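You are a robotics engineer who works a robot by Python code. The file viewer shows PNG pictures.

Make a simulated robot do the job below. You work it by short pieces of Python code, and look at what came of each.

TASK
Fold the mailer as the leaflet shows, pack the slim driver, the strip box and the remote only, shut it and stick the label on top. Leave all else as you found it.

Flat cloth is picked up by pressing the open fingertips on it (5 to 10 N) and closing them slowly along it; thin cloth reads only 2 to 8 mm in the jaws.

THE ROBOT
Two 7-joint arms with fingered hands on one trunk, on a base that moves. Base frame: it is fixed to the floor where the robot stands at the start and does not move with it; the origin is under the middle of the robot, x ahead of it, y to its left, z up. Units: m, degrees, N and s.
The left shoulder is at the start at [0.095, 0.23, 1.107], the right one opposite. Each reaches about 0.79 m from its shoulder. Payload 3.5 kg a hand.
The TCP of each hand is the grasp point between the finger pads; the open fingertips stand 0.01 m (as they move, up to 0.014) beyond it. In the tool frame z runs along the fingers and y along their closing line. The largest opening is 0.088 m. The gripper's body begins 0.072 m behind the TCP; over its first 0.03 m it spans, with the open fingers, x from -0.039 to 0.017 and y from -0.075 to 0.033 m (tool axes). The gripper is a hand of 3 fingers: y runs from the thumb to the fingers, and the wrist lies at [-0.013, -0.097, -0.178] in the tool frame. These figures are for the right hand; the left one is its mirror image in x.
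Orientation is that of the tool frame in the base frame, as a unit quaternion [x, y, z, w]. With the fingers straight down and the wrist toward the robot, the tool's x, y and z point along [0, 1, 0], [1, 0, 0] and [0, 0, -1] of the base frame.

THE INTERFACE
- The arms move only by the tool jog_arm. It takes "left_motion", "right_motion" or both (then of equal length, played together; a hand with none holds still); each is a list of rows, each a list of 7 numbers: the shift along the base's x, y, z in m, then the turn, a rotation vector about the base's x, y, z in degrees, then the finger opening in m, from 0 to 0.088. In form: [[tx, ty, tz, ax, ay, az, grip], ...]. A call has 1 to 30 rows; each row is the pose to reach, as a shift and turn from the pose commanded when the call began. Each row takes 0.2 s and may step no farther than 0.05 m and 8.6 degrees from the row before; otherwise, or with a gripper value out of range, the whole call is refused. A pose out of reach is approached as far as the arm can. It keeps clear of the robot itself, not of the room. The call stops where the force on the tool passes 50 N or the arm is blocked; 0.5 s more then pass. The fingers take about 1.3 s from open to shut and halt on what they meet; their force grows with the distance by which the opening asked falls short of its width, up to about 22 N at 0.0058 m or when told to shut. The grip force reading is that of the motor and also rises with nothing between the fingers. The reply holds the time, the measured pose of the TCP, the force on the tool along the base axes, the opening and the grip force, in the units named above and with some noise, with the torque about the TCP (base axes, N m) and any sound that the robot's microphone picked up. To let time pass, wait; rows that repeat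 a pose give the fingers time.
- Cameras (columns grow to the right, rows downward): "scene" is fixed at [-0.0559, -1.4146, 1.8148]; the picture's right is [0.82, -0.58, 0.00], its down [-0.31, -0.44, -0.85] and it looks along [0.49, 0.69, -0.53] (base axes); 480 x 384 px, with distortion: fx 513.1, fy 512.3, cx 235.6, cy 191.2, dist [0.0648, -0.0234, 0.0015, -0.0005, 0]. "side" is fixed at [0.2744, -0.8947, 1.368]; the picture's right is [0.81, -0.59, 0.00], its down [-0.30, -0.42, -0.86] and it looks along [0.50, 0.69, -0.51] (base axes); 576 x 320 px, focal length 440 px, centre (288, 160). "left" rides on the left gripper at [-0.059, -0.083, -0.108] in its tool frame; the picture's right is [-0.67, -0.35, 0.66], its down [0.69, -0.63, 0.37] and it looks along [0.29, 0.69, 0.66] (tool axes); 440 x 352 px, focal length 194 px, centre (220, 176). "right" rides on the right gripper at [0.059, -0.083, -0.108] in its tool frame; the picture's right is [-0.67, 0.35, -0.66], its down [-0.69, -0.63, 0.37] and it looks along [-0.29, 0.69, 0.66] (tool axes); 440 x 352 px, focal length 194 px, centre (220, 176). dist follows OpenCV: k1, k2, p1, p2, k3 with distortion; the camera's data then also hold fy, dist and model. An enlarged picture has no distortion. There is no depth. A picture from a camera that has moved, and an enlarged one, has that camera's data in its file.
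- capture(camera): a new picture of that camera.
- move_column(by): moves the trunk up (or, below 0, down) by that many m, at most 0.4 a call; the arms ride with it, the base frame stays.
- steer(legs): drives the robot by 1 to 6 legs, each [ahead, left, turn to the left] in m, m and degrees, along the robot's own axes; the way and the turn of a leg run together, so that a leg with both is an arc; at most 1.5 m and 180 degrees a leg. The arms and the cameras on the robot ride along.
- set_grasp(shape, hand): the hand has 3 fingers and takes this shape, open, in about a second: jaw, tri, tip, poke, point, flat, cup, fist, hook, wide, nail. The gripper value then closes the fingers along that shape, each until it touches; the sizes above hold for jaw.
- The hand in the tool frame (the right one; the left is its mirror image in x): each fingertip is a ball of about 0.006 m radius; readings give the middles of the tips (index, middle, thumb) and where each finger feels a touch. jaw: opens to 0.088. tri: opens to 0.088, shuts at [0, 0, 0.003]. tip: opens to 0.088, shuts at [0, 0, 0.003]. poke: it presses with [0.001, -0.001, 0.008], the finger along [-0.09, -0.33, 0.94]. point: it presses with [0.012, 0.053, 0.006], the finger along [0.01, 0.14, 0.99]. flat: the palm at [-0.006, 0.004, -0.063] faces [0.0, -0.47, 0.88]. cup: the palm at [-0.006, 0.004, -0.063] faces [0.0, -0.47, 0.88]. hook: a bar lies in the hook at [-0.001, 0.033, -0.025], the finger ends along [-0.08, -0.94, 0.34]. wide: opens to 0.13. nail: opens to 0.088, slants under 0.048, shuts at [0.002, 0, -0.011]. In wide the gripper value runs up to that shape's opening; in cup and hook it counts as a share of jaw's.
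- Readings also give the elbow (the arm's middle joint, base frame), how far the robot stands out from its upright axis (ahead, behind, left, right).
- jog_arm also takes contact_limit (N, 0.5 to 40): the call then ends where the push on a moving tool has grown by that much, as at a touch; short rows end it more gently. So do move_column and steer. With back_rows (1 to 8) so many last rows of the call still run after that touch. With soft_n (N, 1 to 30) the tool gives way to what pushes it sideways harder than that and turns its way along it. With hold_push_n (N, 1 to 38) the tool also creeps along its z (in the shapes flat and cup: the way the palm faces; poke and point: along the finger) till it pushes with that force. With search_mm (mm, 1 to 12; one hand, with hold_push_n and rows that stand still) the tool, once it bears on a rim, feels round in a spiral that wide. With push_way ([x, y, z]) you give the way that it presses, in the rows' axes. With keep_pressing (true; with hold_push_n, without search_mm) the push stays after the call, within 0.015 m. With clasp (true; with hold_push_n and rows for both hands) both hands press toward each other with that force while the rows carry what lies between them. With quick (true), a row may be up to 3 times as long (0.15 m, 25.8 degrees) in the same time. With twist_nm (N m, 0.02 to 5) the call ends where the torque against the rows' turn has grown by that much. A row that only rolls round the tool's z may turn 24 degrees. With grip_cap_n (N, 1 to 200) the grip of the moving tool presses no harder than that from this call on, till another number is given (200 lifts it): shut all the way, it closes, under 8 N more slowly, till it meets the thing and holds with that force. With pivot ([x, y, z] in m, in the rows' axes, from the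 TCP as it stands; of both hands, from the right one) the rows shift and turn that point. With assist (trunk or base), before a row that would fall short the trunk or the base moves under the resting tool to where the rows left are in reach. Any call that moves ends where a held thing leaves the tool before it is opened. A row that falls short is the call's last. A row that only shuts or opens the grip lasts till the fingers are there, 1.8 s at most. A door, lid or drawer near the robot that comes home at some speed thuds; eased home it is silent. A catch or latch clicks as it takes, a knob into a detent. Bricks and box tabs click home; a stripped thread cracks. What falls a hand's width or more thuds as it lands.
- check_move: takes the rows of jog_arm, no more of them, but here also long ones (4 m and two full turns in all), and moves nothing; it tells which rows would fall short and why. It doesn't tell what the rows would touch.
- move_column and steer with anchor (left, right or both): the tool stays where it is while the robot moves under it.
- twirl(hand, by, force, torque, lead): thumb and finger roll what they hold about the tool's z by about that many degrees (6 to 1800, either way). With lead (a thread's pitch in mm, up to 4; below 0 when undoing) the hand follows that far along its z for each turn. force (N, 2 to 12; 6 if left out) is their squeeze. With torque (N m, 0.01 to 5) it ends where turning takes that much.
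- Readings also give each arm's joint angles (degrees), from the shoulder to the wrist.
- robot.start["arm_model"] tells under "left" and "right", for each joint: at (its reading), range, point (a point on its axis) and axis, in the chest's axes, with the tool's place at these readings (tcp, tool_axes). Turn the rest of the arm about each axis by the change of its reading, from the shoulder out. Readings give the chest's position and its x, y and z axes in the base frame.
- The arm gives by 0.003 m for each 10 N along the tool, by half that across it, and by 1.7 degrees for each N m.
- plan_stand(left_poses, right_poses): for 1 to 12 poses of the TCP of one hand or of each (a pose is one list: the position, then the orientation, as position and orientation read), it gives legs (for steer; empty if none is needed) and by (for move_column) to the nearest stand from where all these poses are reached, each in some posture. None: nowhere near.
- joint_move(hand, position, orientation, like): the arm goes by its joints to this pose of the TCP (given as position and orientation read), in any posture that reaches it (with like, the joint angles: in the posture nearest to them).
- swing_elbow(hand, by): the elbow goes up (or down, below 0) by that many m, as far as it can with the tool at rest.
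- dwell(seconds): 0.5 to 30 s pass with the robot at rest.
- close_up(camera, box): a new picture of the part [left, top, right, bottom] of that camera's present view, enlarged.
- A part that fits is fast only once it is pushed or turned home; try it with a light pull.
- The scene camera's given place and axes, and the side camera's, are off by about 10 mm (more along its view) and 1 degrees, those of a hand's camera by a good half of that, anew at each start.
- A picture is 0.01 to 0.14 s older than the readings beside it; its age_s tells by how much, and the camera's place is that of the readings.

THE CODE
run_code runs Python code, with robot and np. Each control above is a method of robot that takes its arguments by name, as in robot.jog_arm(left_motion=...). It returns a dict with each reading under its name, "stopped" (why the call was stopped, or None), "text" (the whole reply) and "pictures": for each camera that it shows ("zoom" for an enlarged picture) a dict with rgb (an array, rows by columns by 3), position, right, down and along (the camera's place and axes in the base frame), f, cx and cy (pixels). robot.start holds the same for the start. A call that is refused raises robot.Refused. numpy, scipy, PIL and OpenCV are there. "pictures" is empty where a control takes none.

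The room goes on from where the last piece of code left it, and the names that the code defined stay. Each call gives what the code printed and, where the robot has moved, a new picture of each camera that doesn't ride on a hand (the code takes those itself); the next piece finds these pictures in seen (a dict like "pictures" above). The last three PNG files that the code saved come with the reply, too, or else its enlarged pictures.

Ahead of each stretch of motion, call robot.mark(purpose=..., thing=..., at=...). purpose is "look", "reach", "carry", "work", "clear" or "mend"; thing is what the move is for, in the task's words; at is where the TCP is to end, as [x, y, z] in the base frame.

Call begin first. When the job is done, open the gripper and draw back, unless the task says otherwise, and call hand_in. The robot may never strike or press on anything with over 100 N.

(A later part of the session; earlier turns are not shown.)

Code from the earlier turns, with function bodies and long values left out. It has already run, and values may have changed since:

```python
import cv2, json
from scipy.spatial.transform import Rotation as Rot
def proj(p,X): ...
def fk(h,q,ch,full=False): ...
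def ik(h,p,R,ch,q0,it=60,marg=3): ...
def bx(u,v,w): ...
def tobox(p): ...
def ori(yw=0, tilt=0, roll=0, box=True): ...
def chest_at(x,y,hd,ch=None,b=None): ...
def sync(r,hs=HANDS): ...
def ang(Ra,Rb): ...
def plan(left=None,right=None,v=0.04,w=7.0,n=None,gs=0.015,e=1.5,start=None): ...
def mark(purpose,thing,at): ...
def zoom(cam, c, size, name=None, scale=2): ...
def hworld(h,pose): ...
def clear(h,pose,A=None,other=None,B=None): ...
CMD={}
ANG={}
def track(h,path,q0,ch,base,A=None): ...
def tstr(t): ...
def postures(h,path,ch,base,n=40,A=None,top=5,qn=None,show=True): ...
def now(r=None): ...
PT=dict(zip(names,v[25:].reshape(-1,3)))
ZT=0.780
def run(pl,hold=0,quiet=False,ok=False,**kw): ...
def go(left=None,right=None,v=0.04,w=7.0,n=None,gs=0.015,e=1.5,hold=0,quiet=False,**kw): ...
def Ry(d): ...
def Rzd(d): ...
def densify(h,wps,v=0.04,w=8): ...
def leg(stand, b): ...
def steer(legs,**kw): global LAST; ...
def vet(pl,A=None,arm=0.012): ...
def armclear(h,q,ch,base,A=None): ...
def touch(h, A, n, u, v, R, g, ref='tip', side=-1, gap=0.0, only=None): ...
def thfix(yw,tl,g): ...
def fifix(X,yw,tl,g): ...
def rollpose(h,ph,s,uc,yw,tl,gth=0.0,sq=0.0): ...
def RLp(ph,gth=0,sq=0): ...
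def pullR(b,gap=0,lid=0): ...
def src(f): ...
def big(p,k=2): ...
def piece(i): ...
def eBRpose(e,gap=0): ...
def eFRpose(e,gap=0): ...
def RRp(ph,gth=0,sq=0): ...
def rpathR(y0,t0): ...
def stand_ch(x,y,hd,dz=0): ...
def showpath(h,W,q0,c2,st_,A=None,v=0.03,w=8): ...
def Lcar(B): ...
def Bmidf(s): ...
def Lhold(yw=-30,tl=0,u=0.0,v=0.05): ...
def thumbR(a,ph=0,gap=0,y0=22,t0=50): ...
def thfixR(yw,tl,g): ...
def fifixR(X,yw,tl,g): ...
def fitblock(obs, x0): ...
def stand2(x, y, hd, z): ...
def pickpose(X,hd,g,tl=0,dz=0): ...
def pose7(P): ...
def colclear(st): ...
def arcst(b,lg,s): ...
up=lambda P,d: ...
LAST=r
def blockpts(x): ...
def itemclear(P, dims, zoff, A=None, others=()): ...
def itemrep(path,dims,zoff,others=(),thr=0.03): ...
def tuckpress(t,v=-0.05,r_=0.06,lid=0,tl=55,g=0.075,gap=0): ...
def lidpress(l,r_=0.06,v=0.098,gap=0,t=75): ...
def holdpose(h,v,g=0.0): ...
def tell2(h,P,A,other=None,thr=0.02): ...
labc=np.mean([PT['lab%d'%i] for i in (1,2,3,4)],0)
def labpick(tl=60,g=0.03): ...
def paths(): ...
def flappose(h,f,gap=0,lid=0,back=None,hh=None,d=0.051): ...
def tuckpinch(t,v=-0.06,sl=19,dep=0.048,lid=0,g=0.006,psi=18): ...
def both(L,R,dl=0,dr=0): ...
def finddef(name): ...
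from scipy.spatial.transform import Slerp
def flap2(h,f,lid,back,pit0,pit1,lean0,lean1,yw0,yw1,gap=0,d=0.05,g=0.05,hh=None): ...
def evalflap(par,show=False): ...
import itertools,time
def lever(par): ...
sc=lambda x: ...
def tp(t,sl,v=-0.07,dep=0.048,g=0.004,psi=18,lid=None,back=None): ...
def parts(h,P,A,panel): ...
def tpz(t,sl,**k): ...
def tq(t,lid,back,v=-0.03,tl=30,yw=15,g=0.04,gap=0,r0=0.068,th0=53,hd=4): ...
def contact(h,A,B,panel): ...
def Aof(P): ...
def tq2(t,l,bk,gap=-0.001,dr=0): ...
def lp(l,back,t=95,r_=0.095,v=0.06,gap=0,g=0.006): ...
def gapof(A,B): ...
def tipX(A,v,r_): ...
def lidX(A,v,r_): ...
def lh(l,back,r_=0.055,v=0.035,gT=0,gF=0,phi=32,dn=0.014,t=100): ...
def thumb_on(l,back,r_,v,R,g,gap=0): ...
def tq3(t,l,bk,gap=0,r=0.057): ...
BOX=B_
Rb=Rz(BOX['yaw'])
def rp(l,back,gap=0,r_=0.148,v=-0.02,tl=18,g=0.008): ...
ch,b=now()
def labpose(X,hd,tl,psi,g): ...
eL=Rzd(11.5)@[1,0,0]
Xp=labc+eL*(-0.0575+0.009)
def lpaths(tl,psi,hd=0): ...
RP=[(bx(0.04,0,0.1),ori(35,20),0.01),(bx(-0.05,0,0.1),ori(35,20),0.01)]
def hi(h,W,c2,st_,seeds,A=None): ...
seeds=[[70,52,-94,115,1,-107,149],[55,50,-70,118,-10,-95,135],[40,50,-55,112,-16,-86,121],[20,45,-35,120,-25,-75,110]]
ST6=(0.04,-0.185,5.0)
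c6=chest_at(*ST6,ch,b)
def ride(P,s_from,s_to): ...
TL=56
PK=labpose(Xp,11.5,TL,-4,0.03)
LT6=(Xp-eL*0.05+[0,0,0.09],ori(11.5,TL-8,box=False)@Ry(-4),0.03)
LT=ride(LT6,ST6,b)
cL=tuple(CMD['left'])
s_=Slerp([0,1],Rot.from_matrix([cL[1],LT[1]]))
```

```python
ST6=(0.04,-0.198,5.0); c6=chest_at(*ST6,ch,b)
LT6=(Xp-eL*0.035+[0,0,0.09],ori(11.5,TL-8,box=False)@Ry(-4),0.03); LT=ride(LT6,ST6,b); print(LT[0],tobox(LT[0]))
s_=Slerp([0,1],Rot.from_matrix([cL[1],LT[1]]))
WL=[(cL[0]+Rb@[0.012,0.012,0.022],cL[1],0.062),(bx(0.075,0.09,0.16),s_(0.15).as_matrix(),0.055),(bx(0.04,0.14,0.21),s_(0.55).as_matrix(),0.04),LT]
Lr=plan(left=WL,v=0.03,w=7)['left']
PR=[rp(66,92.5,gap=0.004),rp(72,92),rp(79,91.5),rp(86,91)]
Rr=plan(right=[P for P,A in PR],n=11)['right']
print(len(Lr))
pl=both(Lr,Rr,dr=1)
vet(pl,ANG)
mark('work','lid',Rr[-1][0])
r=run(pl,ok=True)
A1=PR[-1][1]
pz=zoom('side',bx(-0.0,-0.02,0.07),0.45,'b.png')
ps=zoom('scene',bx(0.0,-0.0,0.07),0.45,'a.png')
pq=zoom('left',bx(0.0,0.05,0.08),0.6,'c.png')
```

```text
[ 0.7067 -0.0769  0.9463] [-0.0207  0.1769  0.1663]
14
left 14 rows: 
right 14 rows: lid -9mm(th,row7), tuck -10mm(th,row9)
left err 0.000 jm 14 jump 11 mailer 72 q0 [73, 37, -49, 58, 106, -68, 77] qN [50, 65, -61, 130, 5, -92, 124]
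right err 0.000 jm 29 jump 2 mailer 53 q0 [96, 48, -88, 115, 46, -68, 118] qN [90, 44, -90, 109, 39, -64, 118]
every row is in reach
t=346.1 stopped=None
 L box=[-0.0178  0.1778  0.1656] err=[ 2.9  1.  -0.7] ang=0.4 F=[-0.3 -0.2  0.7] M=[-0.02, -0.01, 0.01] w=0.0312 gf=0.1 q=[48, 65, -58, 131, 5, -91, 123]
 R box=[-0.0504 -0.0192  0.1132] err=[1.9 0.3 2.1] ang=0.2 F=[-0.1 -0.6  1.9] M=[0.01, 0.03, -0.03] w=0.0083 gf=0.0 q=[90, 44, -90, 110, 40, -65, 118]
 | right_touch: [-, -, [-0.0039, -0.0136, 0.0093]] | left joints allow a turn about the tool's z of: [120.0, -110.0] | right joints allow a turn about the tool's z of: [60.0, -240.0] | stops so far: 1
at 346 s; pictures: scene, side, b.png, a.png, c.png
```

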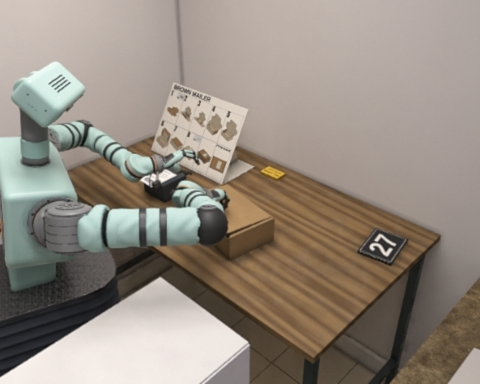

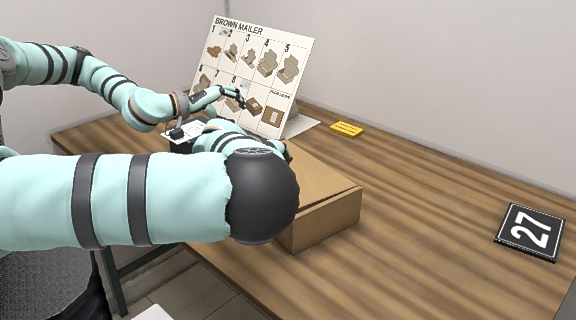

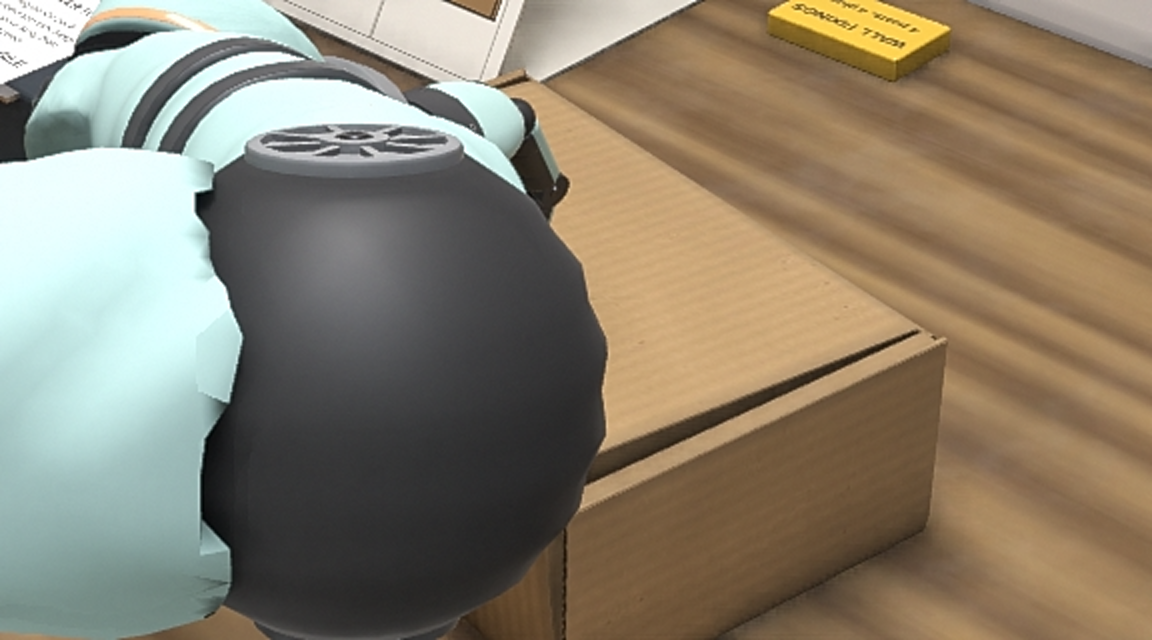

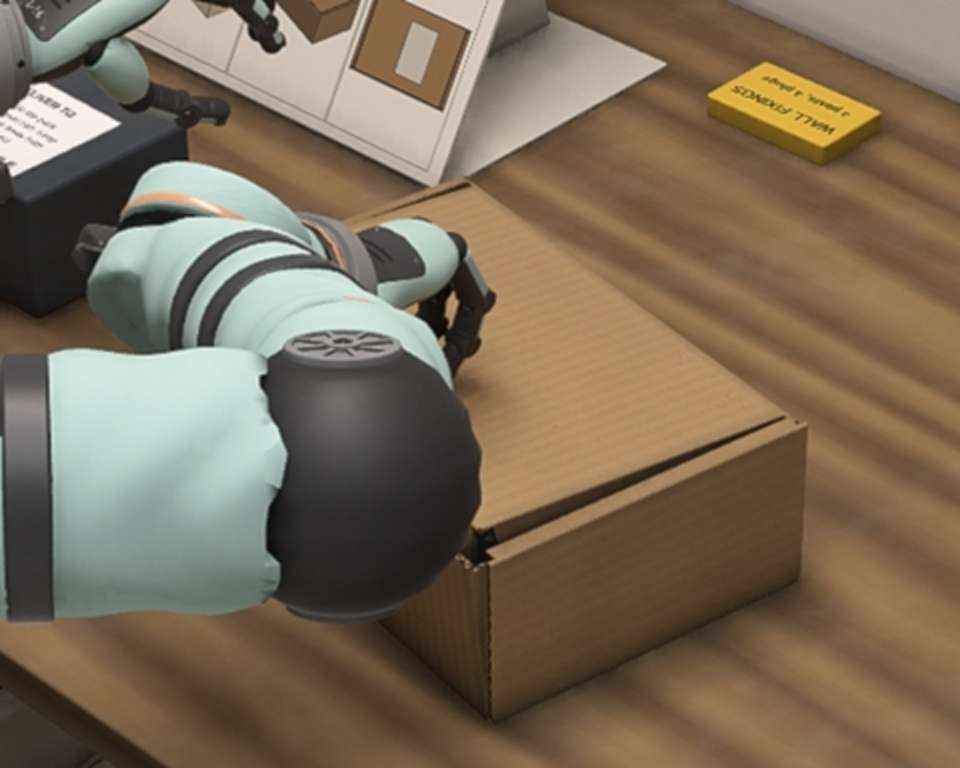

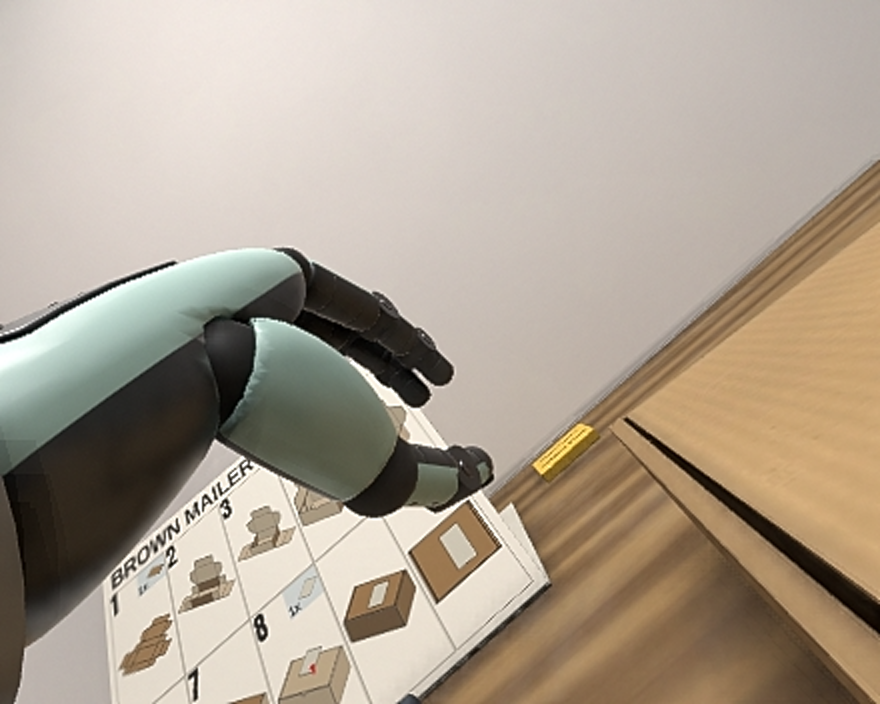

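```python
Xl=None
# locate the 'from above' drawing by intersecting the view ray with the leaflet plane
def onplane(p,uv,P0,n):
    d=p['along']+p['right']*(uv[0]-p['cx'])/p['f']+p['down']*(uv[1]-p['cy'])/p['f']; return p['position']+d*((P0-p['position'])@n)/(d@n)
nl=np.cross(PT['lf4']-PT['lf2'],PT['lf1']-PT['lf2']); nl/=np.linalg.norm(nl)
Xl=onplane(pq,(455,550),PT['lf2'],nl); print(Xl)
pa=zoom('left',Xl,0.12,'a.png'); pb=zoom('side',Xl,0.16,'b.png'); pc=zoom('left',onplane(pq,(345,630),PT['lf2'],nl),0.2,'c.png')
```

```text
[0.8897 0.0504 0.8402]
at 346 s; pictures: a.png, b.png, c.png
```

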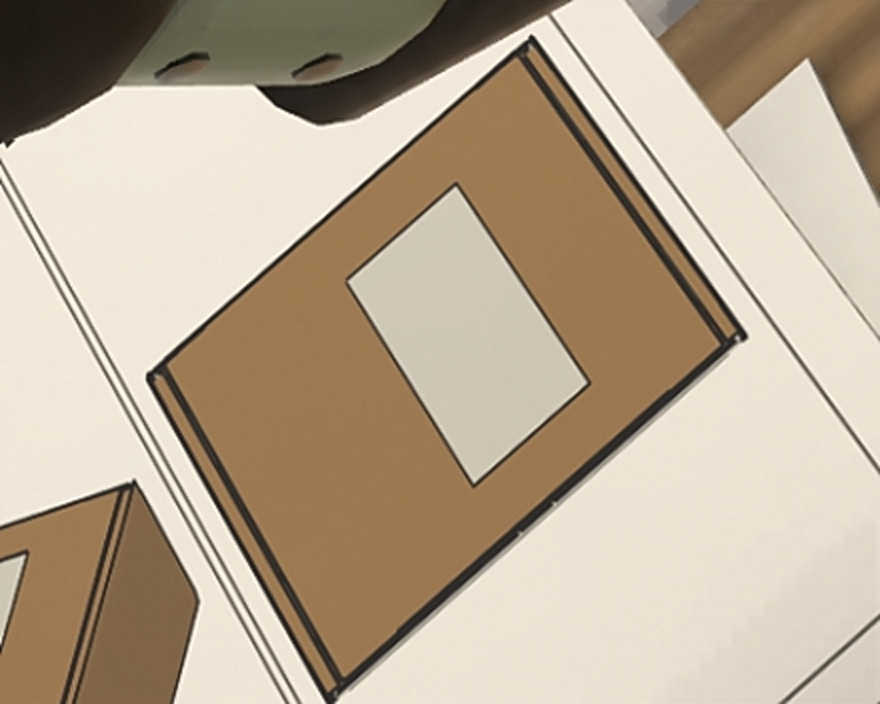

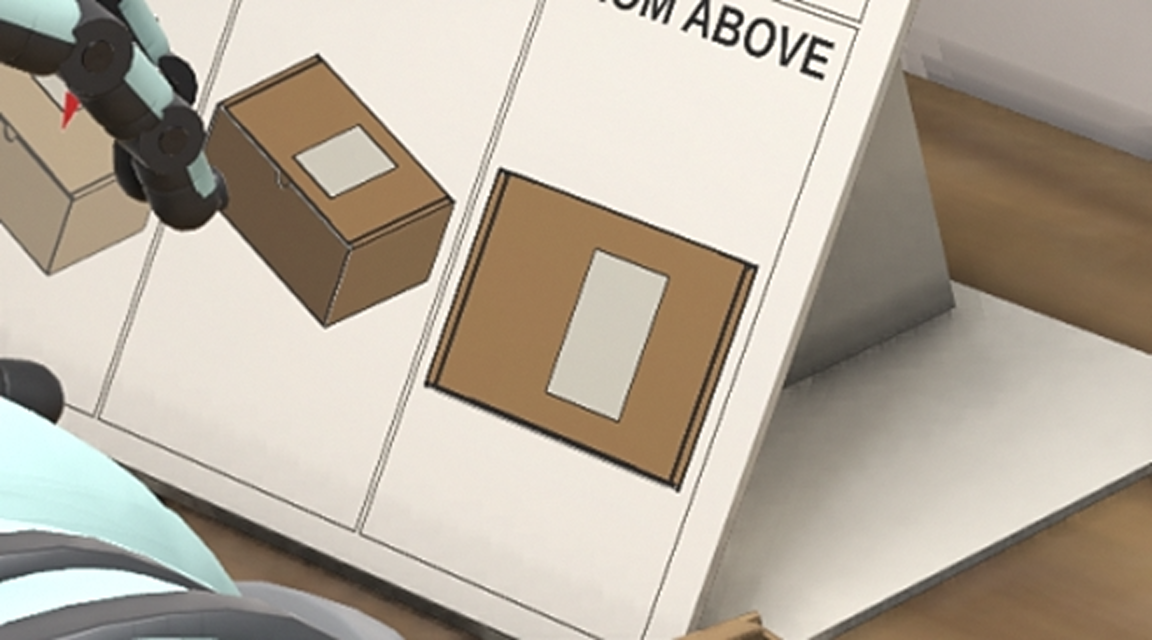

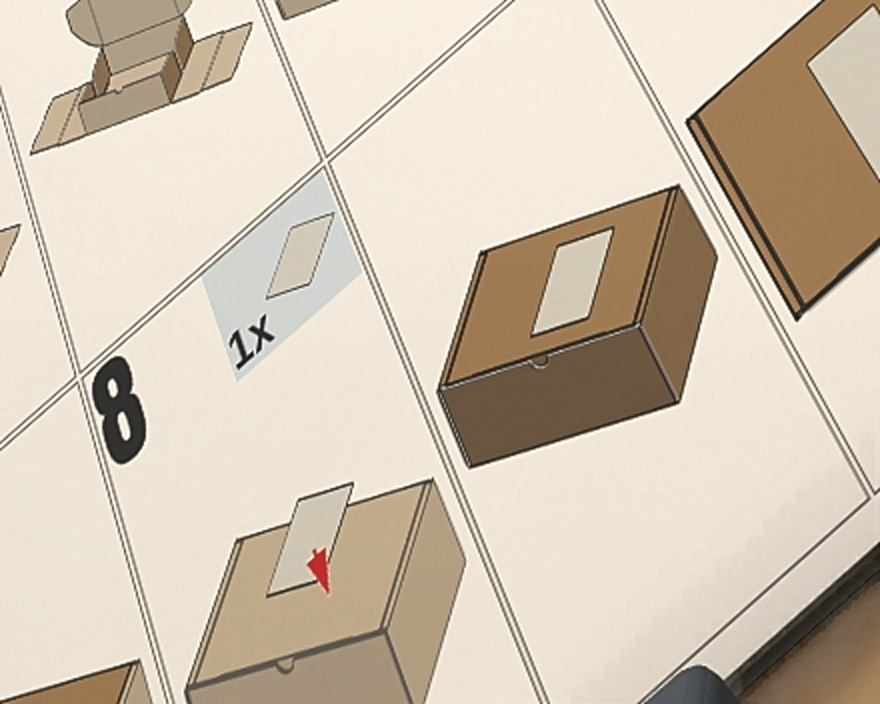

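```python
dst=np.float32([[0.0885,0.135],[0.0885,-0.135],[-0.0885,-0.135],[-0.0885,0.135]])
for srcp,lab in ((np.float32([[148,377],[532,37],[746,337],[333,703]]),np.float32([[346,282],[457,184],[590,383],[474,487]])),(np.float32([[500,169],[757,267],[679,491],[425,384]]),np.float32([[597,249],[669,277],[618,421],[546,392]]))):
    Hm=cv2.getPerspectiveTransform(srcp,dst); L_=cv2.perspectiveTransform(lab[None],Hm)[0]; print(np.round(L_,4).tolist(),L_.mean(0))
```

```text
[[0.05770000070333481, 0.01860000006854534], [0.057500001043081284, -0.058400001376867294], [-0.057100001722574234, -0.05829999968409538], [-0.057500001043081284, 0.01889999955892563]] [ 0.0001 -0.0198]
[[0.05779999867081642, 0.016499999910593033], [0.05770000070333481, -0.05889999866485596], [-0.0575999990105629, -0.05810000002384186], [-0.05820000171661377, 0.01759999990463257]] [-0.0001 -0.0207]
at 346 s; pictures: none, as the robot has not moved
```

```python
cR=tuple(CMD['right'])
Pd=(cR[0]+Rb@[0.001,0,-0.018],cR[1],cR[2])
mark('work','lid',Pd[0])
r=go(right=[Pd],n=5,e=1.0,contact_limit=8)
print(r.get('heard'))
pz=zoom('side',bx(-0.0,-0.05,0.07),0.35,'b.png')
ps=zoom('scene',bx(0.0,-0.0,0.07),0.4,'a.png')
pp=zoom('right',bx(-0.08,0.0,0.08),0.6,'c.png')
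```

```text
t=347.8 stopped=stopped in row 5 (right hand): the force on the tool changed by as much as was asked; the commanded pose now lies on the row's line, as far along as the tool got
 L box=[-0.0176  0.1775  0.166 ] err=[ 3.1  0.7 -0.3] ang=0.4 F=[-0.2 -0.4  0.1] M=[-0.03, -0.03, -0.03] w=0.0312 gf=0.1 q=[48, 65, -59, 130, 4, -91, 123]
 R box=[-0.0519 -0.0182  0.0989] err=[-0.6  1.3  5.8] ang=0.1 F=[ 0.  -0.4  4.3] M=[-0.03, 0.05, 0.0] w=0.007 gf=0.0 q=[89, 43, -91, 109, 37, -64, 119]
 | right_touch: [-, -, [-0.0044, -0.0121, 0.0095]] | right joints allow a turn about the tool's z of: [60.0, -240.0] | stops so far: 1 | stopped in row 5 (right hand): the force on the tool changed by as much as was asked; the commanded pose now lies on the row's line, as far along as the tool got
None
at 348 s; pictures: scene, side, b.png, a.png, c.png
```

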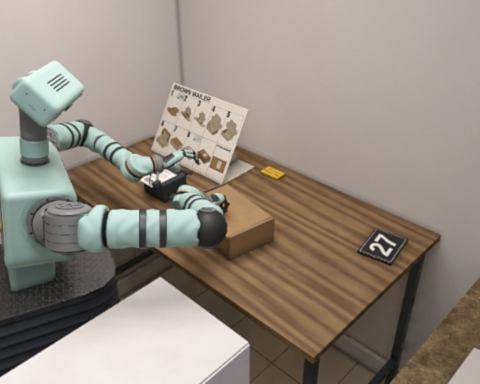

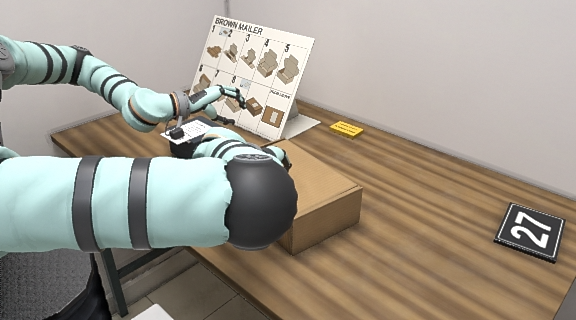

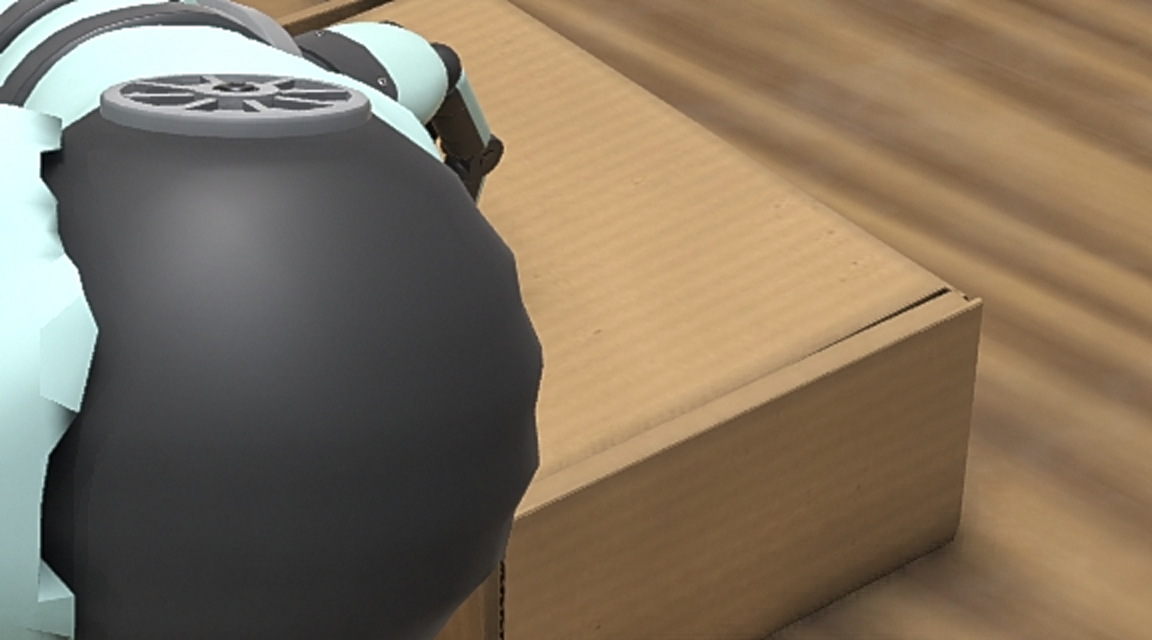

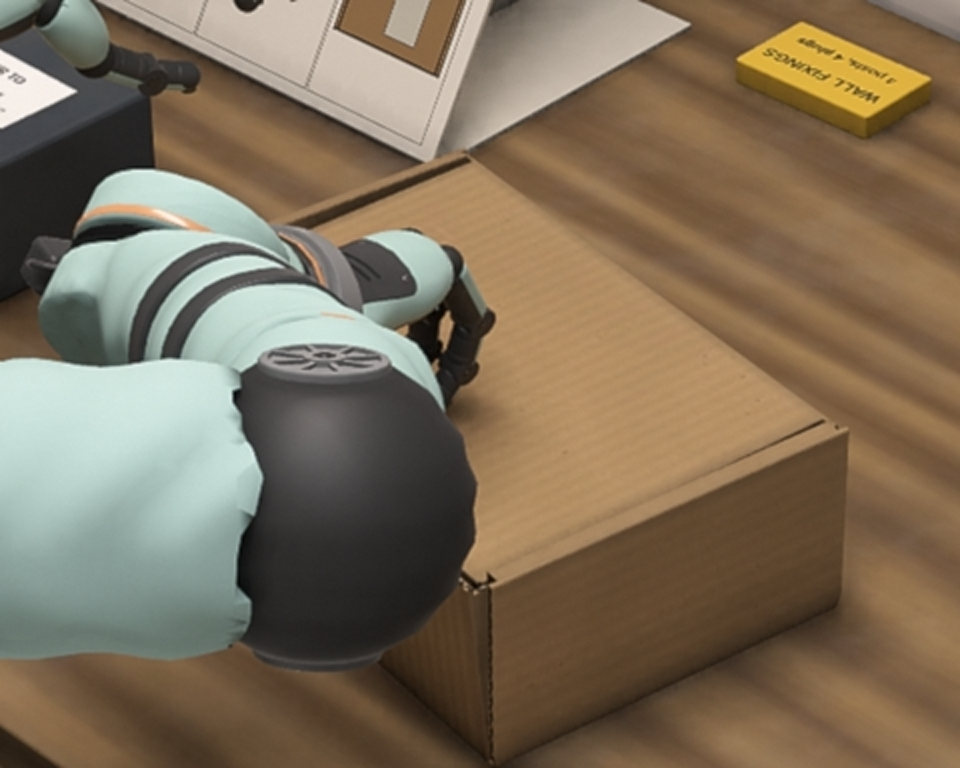

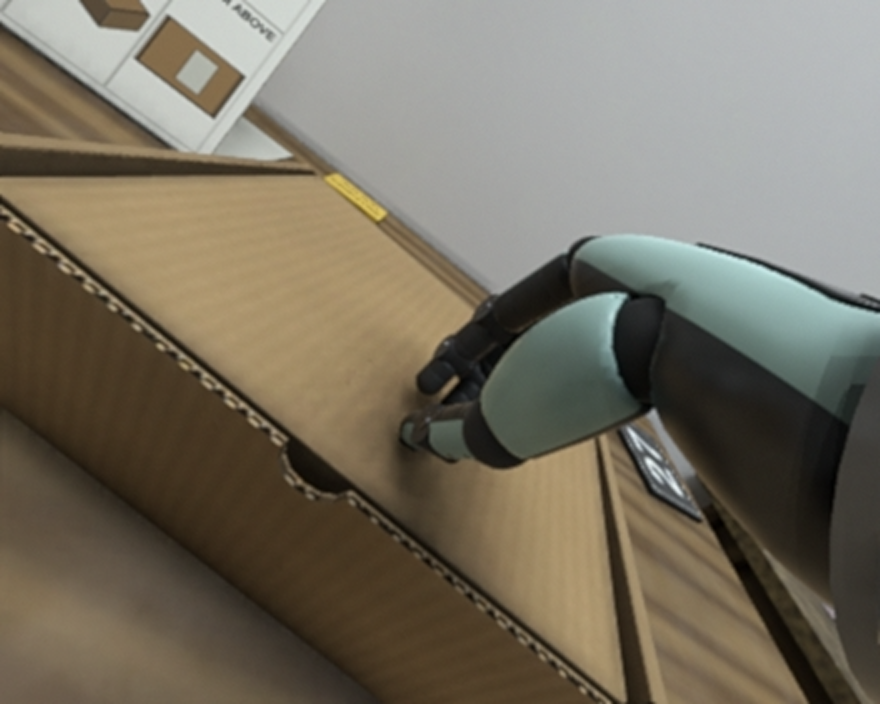

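```python
sync(LAST,['right']); ANG.update(lid=91,back=90.5,tuck=90,front=86)
VL=-0.020
PP=labpose(bx(-0.0485,VL,0.091+0.02),np.degrees(BOX['yaw']),TL,-4,0)
def rpress(u,v,hd,tl,psi,g=0.0,gap=0): return touch('right',ANG,'lid',0.1751+0.0855-u,v,ori(hd,tl)@Ry(psi),g,'tip',gap=gap)
cR=tuple(CMD['right']); ch,b=now()
for hd,tl,psi in ((20,15,20),(30,15,15),(30,5,20),(40,10,10),(10,15,25),(20,5,25),(45,20,5)):
    P=rpress(0.04,VL,hd,tl,psi); RW=(P[0]+Rb@[-0.03,-0.10,0.06],P[1],0.0); tl_=touch.last
    t0_=track('right',densify('right',[cR,RW],0.03,8),LAST['right_joint angles'],ch,b); q=t0_['Q'][-1]
    for k in np.linspace(0,1,6)[1:]:
        s=np.array(b)*(1-k)+np.array(ST6)*k; q,_,_=ik('right',RW[0],RW[1],chest_at(*s,ch,b),q,it=30)
    t=track('right',densify('right',[RW,P,rpress(-0.045,VL+0.025,hd,tl,psi),rpress(0.045,VL+0.025,hd,tl,psi)],0.03,8),q,c6,np.array(ST6))
    print(hd,tl,psi,tl_[0],tstr(t),'min|q6|',np.abs(t['Q'][:,5]).min().round(),'other',round(clear('right',P,None,PP)['other'][0]*1000))
```

```text
20 15 20 th err 0.000 jm 3 jump 33  q0 [116, 54, -144, 72, 50, 25, 87] qN [108, 31, -144, 55, 66, 21, 87] min|q6| 3.0 other 11
30 15 15 th err 0.000 jm 3 jump 17  q0 [115, 53, -144, 67, 37, 32, 88] qN [106, 30, -144, 48, 48, 28, 93] min|q6| 3.0 other 18
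30 5 20 mi err 0.000 jm 3 jump 24  q0 [112, 48, -144, 55, 14, 46, 111] qN [100, 24, -144, 26, 15, 48, 123] min|q6| 16.0 other 41
40 10 10 th err 0.000 jm 3 jump 19  q0 [114, 49, -144, 59, 19, 42, 94] qN [103, 26, -144, 35, 22, 41, 105] min|q6| 12.0 other 29
10 15 25 mi err 0.000 jm 15 jump 23  q0 [111, 61, -132, 78, 55, 11, 89] qN [99, 41, -117, 61, 73, 0, 76] min|q6| 0.0 other 6
20 5 25 mi err 0.000 jm 3 jump 17  q0 [114, 51, -144, 61, 21, 37, 117] qN [104, 28, -144, 39, 25, 35, 127] min|q6| 7.0 other 38
45 20 5 th err 0.000 jm 14 jump 16  q0 [110, 57, -133, 66, 26, 35, 76] qN [102, 34, -132, 47, 35, 30, 80] min|q6| 2.0 other 26
at 348 s; pictures: none, as the robot has not moved
```

```python
res=[]
for hd,tl,psi in itertools.product((-10,0,20,40,55),(0,30,38,46),(0,12,25)):
    P=rpress(0.04,VL,hd,tl,psi); RW=(P[0]+Rb@[-0.03,-0.10,0.06],P[1],0.0); tl_=touch.last
    oc=clear('right',P,ANG,PP); oth=oc['other'][0]
    X,r_,nm=hworld('right',P); m=~np.isin(nm,['th','ix','mi']); low=(X[m,2]-r_[m]).min()-ZT-0.091
    if oth<0.018 or low<0.012: continue
    t0_=track('right',densify('right',[cR,RW],0.03,8),LAST['right_joint angles'],ch,b); q=t0_['Q'][-1]; m6=np.abs(t0_['Q'][:,5]).min()
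    for k in np.linspace(0,1,6)[1:]:
        s=np.array(b)*(1-k)+np.array(ST6)*k; q,_,_=ik('right',RW[0],RW[1],chest_at(*s,ch,b),q,it=30); m6=min(m6,abs(q[5]))
    t=track('right',densify('right',[RW,P,rpress(-0.045,VL+0.025,hd,tl,psi),rpress(0.045,VL+0.025,hd,tl,psi)],0.03,8),q,c6,np.array(ST6))
    m6=min(m6,np.abs(t['Q'][:,5]).min()); res.append((m6,hd,tl,psi,tl_[0],round(oth*1000),round(low*1000),tstr(t),min(t0_['cl'].values())))
for x in sorted(res,key=lambda x:-x[0])[:10]: print(x)
```

```text
(np.float64(62.04036383915868), -10, 0, 0, 'ix', 29, 69, 'err 0.000 jm 41 jump 16  q0 [100, 54, -96, 74, 88, -64, 84] qN [97, 26, -95, 43, 89, -63, 81]', np.float64(0.11764150731274436))
(np.float64(53.28976640173438), 0, 0, 0, 'mi', 32, 69, 'err 0.000 jm 42 jump 15  q0 [102, 56, -99, 74, 92, -55, 70] qN [98, 29, -99, 46, 93, -54, 69]', np.float64(0.11764150731274436))
(np.float64(50.07596007506813), -10, 0, 12, 'mi', 30, 64, 'err 0.000 jm 47 jump 14  q0 [98, 60, -95, 77, 89, -52, 82] qN [96, 34, -96, 53, 88, -50, 85]', np.float64(0.11764150731274436))
(np.float64(39.99348378556201), 0, 0, 12, 'mi', 37, 64, 'err 0.000 jm 40 jump 16  q0 [100, 60, -98, 74, 99, -44, 62] qN [98, 34, -102, 51, 100, -41, 65]', np.float64(0.11764150731274436))
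(np.float64(34.048511106157804), -10, 0, 25, 'mi', 32, 55, 'err 0.000 jm 46 jump 17  q0 [96, 64, -95, 79, 92, -37, 78] qN [96, 39, -100, 58, 87, -34, 87]', np.float64(0.11764150731274436))
(np.float64(31.906901111845638), 20, 0, 0, 'mi', 20, 69, 'err 0.000 jm 27 jump 19  q0 [104, 57, -105, 71, 110, -41, 31] qN [100, 31, -107, 44, 115, -40, 31]', np.float64(0.11764150731274436))
(np.float64(18.699372759378374), 0, 0, 25, 'mi', 41, 55, 'err 0.000 jm 30 jump 29  q0 [96, 63, -97, 73, 113, -33, 49] qN [97, 38, -106, 53, 115, -27, 53]', np.float64(0.11764150731274436))
(np.float64(18.6979858694759), 40, 0, 12, 'mi', 45, 64, 'err 0.014 jm 9 jump 33  q0 [92, 52, -86, 48, 148, -62, -13] qN [91, 25, -86, 20, 148, -60, -17]', np.float64(0.11764150731274436))
(np.float64(18.44675504635517), 40, 0, 25, 'mi', 63, 55, 'err 0.047 jm 3 jump 15  q0 [98, 36, -144, 16, 1, 85, 106] qN [92, 20, -120, 5, -18, 73, 118]', np.float64(0.09619540838126167))
(np.float64(18.26166183244722), 20, 0, 12, 'mi', 34, 64, 'err 0.000 jm 24 jump 17  q0 [98, 59, -98, 65, 129, -43, 16] qN [95, 32, -98, 39, 129, -41, 17]', np.float64(0.11764150731274436))
at 348 s; pictures: none, as the robot has not moved
```

```python
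HD,TLR,PSI=-3,0,9
P=rpress(0.04,VL,HD,TLR,PSI); RW=(P[0]+Rb@[-0.035,-0.11,0.06],P[1],0.004)
cR=tuple(CMD['right']); s_=Slerp([0,1],Rot.from_matrix([cR[1],RW[1]]))
pl=plan(right=[(cR[0]+[0,0,0.022],s_(0.1).as_matrix(),0.008),(RW[0]+Rb@[-0.015,0.04,-0.008],s_(0.7).as_matrix(),0.008),(RW[0],RW[1],0.008)],v=0.03,w=6)
vet(pl,ANG)
mark('clear','lid',RW[0])
r=run(pl)
pz=zoom('side',bx(-0.0,-0.0,0.07),0.42,'b.png')
ps=zoom('scene',bx(0.0,-0.0,0.07),0.4,'a.png')
pp=zoom('right',bx(-0.02,0.0,0.08),0.9,'c.png')
```

```text
right 6 rows: 
right err 0.000 jm 35 jump 10  q0 [91, 44, -90, 109, 42, -64, 118] qN [103, 52, -95, 90, 85, -53, 83]
every row is in reach
t=350.0 stopped=None
 L box=[-0.0174  0.1773  0.1659] err=[ 3.3  0.5 -0.4] ang=0.4 F=[-0.1  0.8 -0.4] M=[0.02, 0.04, 0.0] w=0.0312 gf=0.0 q=[48, 65, -58, 131, 5, -91, 123]
 R box=[ 0.0051 -0.1285  0.1589] err=[-0.5  2.  -1.5] ang=0.3 F=[-0.6 -0.3  0.9] M=[0.04, -0.02, -0.03] w=0.0077 gf=0.1 q=[102, 52, -94, 91, 84, -54, 84]
 | right joints allow a turn about the tool's z of: [100.0, -100.0] | stops so far: 1
at 350 s; pictures: scene, side, b.png, a.png, c.png
```

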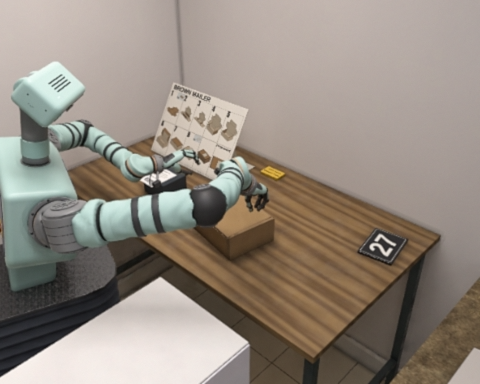

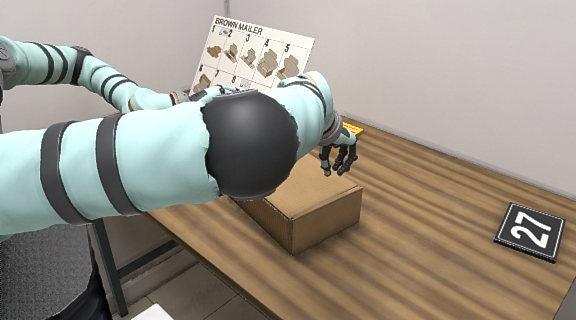

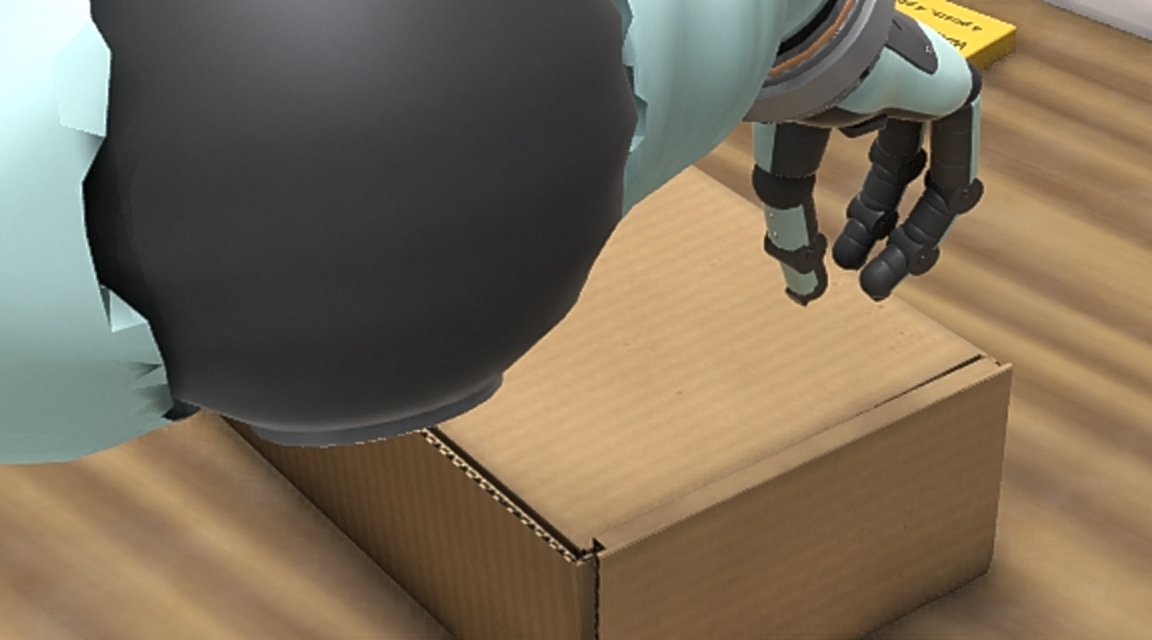

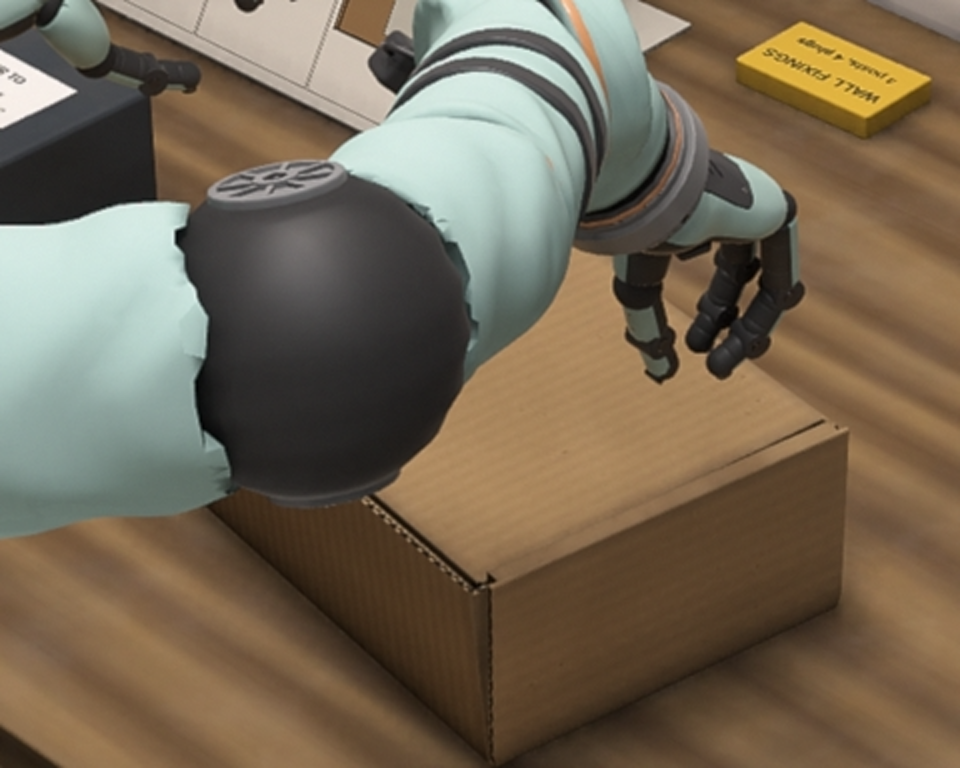

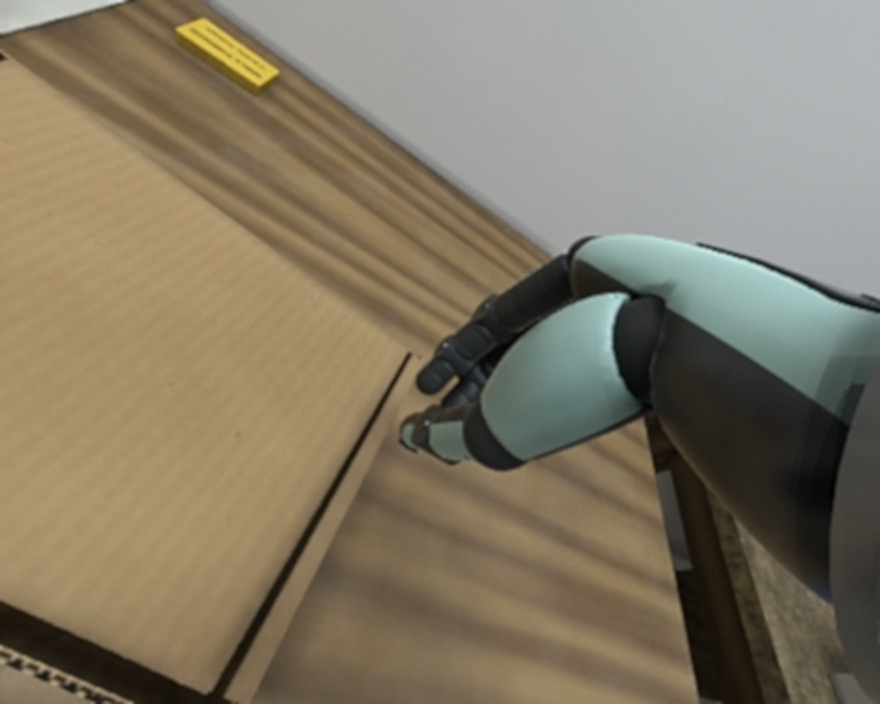

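```python
ch,b=now(); lg=leg(ST6,b); print(lg)
qL=np.array(LAST['left_joint angles']); qR=np.array(LAST['right_joint angles']); cL=tuple(CMD['left']); cR=tuple(CMD['right'])
for k in np.linspace(0,1,6):
    s=np.array(b)*(1-k)+np.array(ST6)*k; c2=chest_at(*s,ch,b); qR,_,_=ik('right',cR[0],cR[1],c2,qR,it=30)
    print(np.round(s,2),{n:round(d*1000) for n,d in armclear('left',qL,c2,s,ANG).items() if d<0.09},{n:round(d*1000) for n,d in armclear('right',qR,c2,s,ANG).items() if d<0.09},{n:(round(d*1000),str(w)) for n,(d,w) in clear('left',ride(cL,b,s),ANG,cR).items() if d<0.07},np.round(qR))
```

```text
[-0.09598387791866934, -0.0062120429458091845, 14.3]
[ 0.14 -0.2  -9.3 ] {} {} {'eFL': (70, 'th'), 'oL': (66, 'th'), 'sL': (66, 'th')} [102.  52. -94.  89.  85. -54.  83.]
[ 0.12 -0.2  -6.44] {} {} {} [101.  54. -94.  87.  86. -53.  81.]
[ 0.1  -0.2  -3.58] {} {} {} [100.  55. -94.  85.  87. -53.  78.]
[ 0.08 -0.2  -0.72] {'wallL': 79} {} {'printer': (69, 'th'), 'label': (69, 'th')} [ 99.  57. -94.  82.  89. -52.  76.]
[ 0.06 -0.2   2.14] {'wallL': 60} {} {'label': (65, 'th')} [ 98.  59. -94.  80.  90. -51.  73.]
[ 0.04 -0.2   5.  ] {'wallL': 43} {} {} [ 97.  61. -94.  77.  92. -51.  70.]
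at 350 s; pictures: none, as the robot has not moved
```

```python
mark('reach','label',Xp)
r=steer([lg],anchor='right')
pq=zoom('left',Xp,0.3,'a.png'); 
pz=zoom('side',labc,0.3,'b.png'); ps=zoom('scene',labc,0.3,'c.png')
for p in (pq,pz,ps): print(np.round(proj(p,[PT['lab%d'%i] for i in (1,2,3,4)])))
```

```text
t=352.8 stopped=None
 L box=[-0.1628  0.3142  0.1658] err=[-143.8  135.6   -0.5] ang=14.4 F=[ 0.1 -0.7 -0.2] M=[0.02, 0.0, -0.01] w=0.0312 gf=0.0 q=[48, 65, -59, 130, 4, -91, 123]
 R box=[ 0.0034 -0.1272  0.1587] err=[-2.2  3.3 -1.7] ang=0.2 F=[-0.4 -0.3  0.8] M=[-0.05, -0.04, -0.02] w=0.0077 gf=0.0 q=[97, 62, -93, 79, 91, -51, 72]
 | stops so far: 1
  base [0.0382, -0.1953, 4.9] elbows [0.2343, 0.3001, 1.0251] [0.3972, -0.5724, 1.181] chest [0.0623, -0.1936, 1.1264] out [0.719, 0.254, 0.539, 0.484]
[[434. 574.]
 [623. 457.]
 [542. 347.]
 [430. 426.]]
[[312. 352.]
 [481. 448.]
 [847. 299.]
 [669. 212.]]
[[264. 416.]
 [415. 503.]
 [701. 365.]
 [544. 282.]]
at 353 s; pictures: scene, side, a.png, b.png, c.png
```

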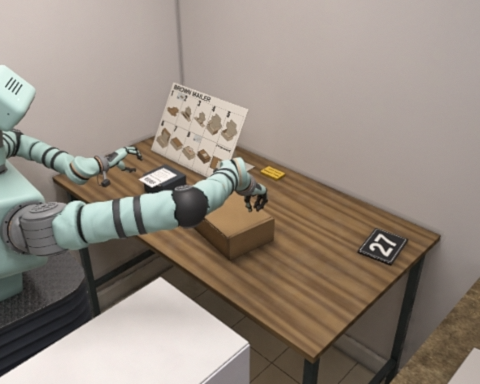

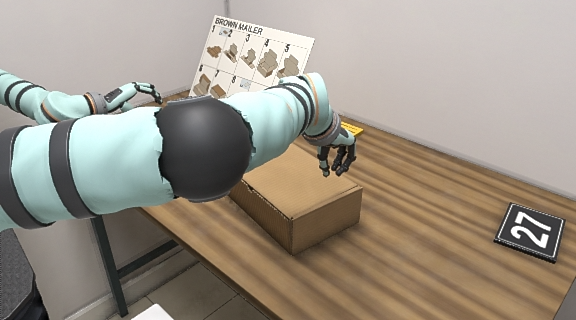

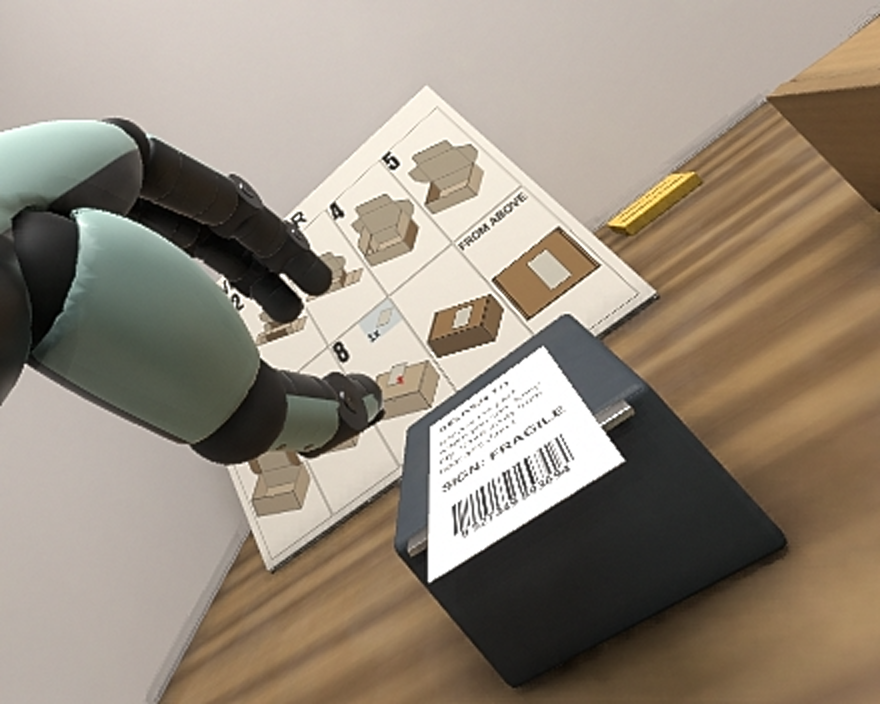

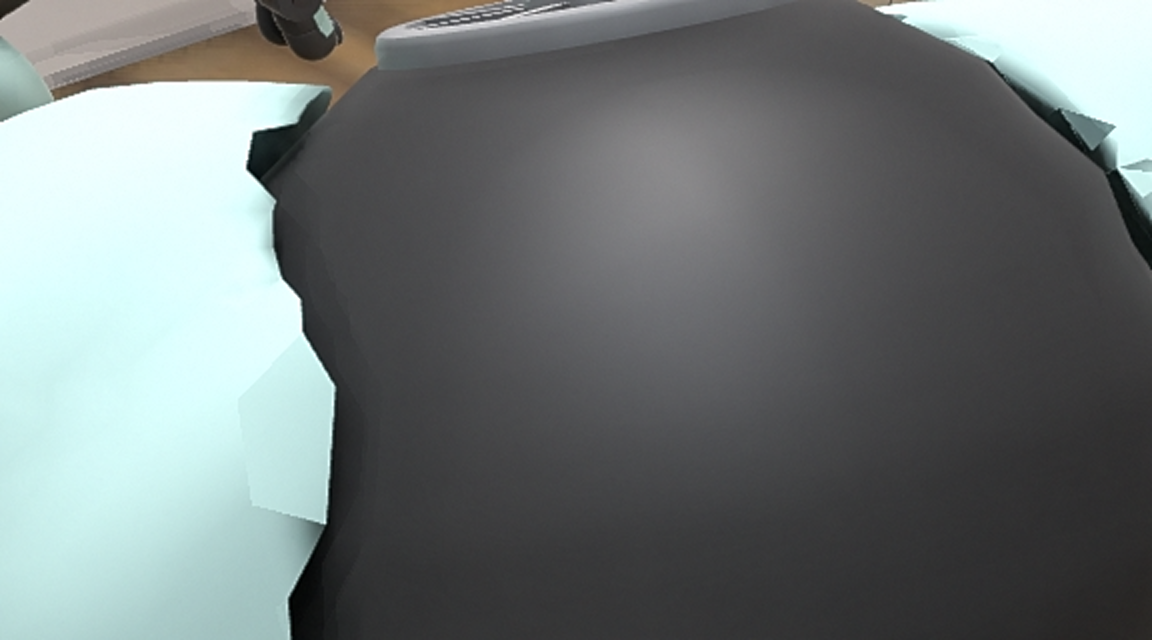

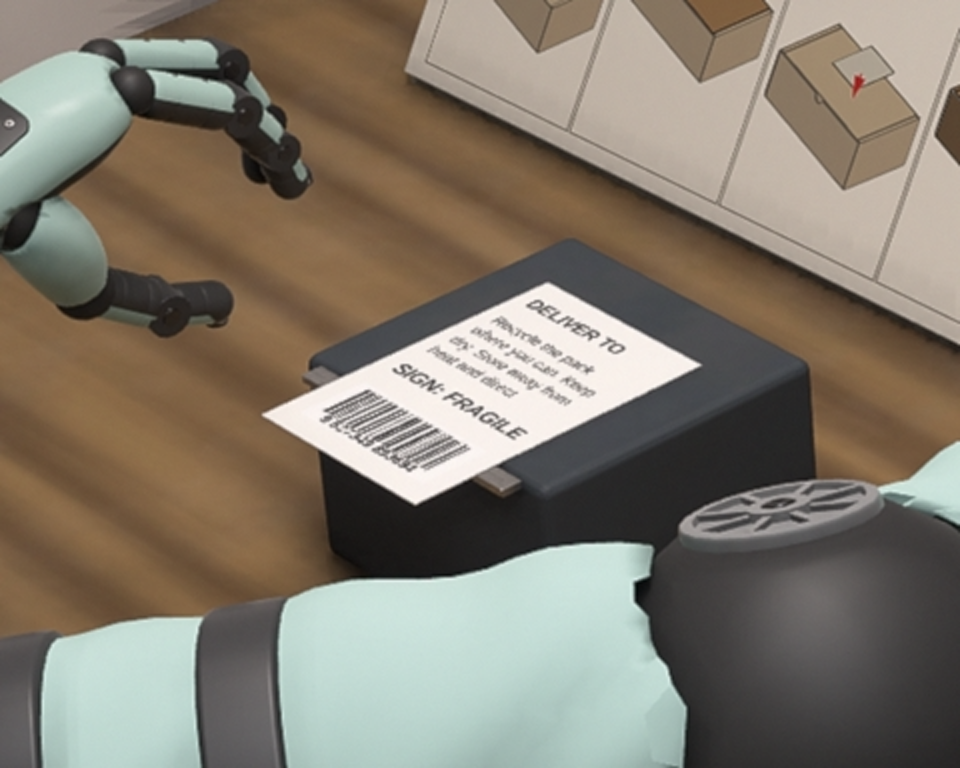

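```python
def tri2(obs):
    A=np.zeros((3,3)); bb=np.zeros(3); L=[]
    for p,uv in obs:
        d=p['along']+p['right']*(uv[0]-p['cx'])/p['f']+p['down']*(uv[1]-p['cy'])/p['f']; d=d/np.linalg.norm(d); M=np.eye(3)-np.outer(d,d); A+=M; bb+=M@p['position']; L.append((M,p['position']))
    X=np.linalg.solve(A,bb); return X,max(np.linalg.norm(M@(X-o)) for M,o in L)
LC=[]
for a,c in (((428,582),(261,414)),((626,461),(416,504)),((545,347),(702,365)),((430,427),(548,283)),((408,548),(303,376)),((634,408),(505,490))):
    X,e=tri2([(pq,a),(ps,c)]); LC.append(X); print(np.round(X,4),round(e*1000,1))
LC=np.array(LC); labc=LC[:4].mean(0); eL=(LC[2]+LC[3]-LC[0]-LC[1]); print(np.linalg.norm(eL)/2,np.linalg.norm(LC[0]-LC[1]),np.linalg.norm(LC[2]-LC[3])); eL[2]=0; eL/=np.linalg.norm(eL); HL_=np.degrees(np.arctan2(eL[1],eL[0])); print(labc,HL_,(LC-labc)@eL)
```

```text
[0.5836 0.1044 0.8548] 0.1
[0.5972 0.0274 0.8551] 0.5
[0.7091 0.0482 0.8555] 0.6
[0.6953 0.1238 0.8558] 0.2
[0.6051 0.1186 0.8548] 0.4
[0.6235 0.0197 0.8541] 0.9
0.11361327303793749 0.07824884279077002 0.07687268329625488
[0.6463 0.076  0.8553] 10.176819541393552 [-0.0567 -0.0569  0.0569  0.0567 -0.033  -0.0324]
at 353 s; pictures: none, as the robot has not moved
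```

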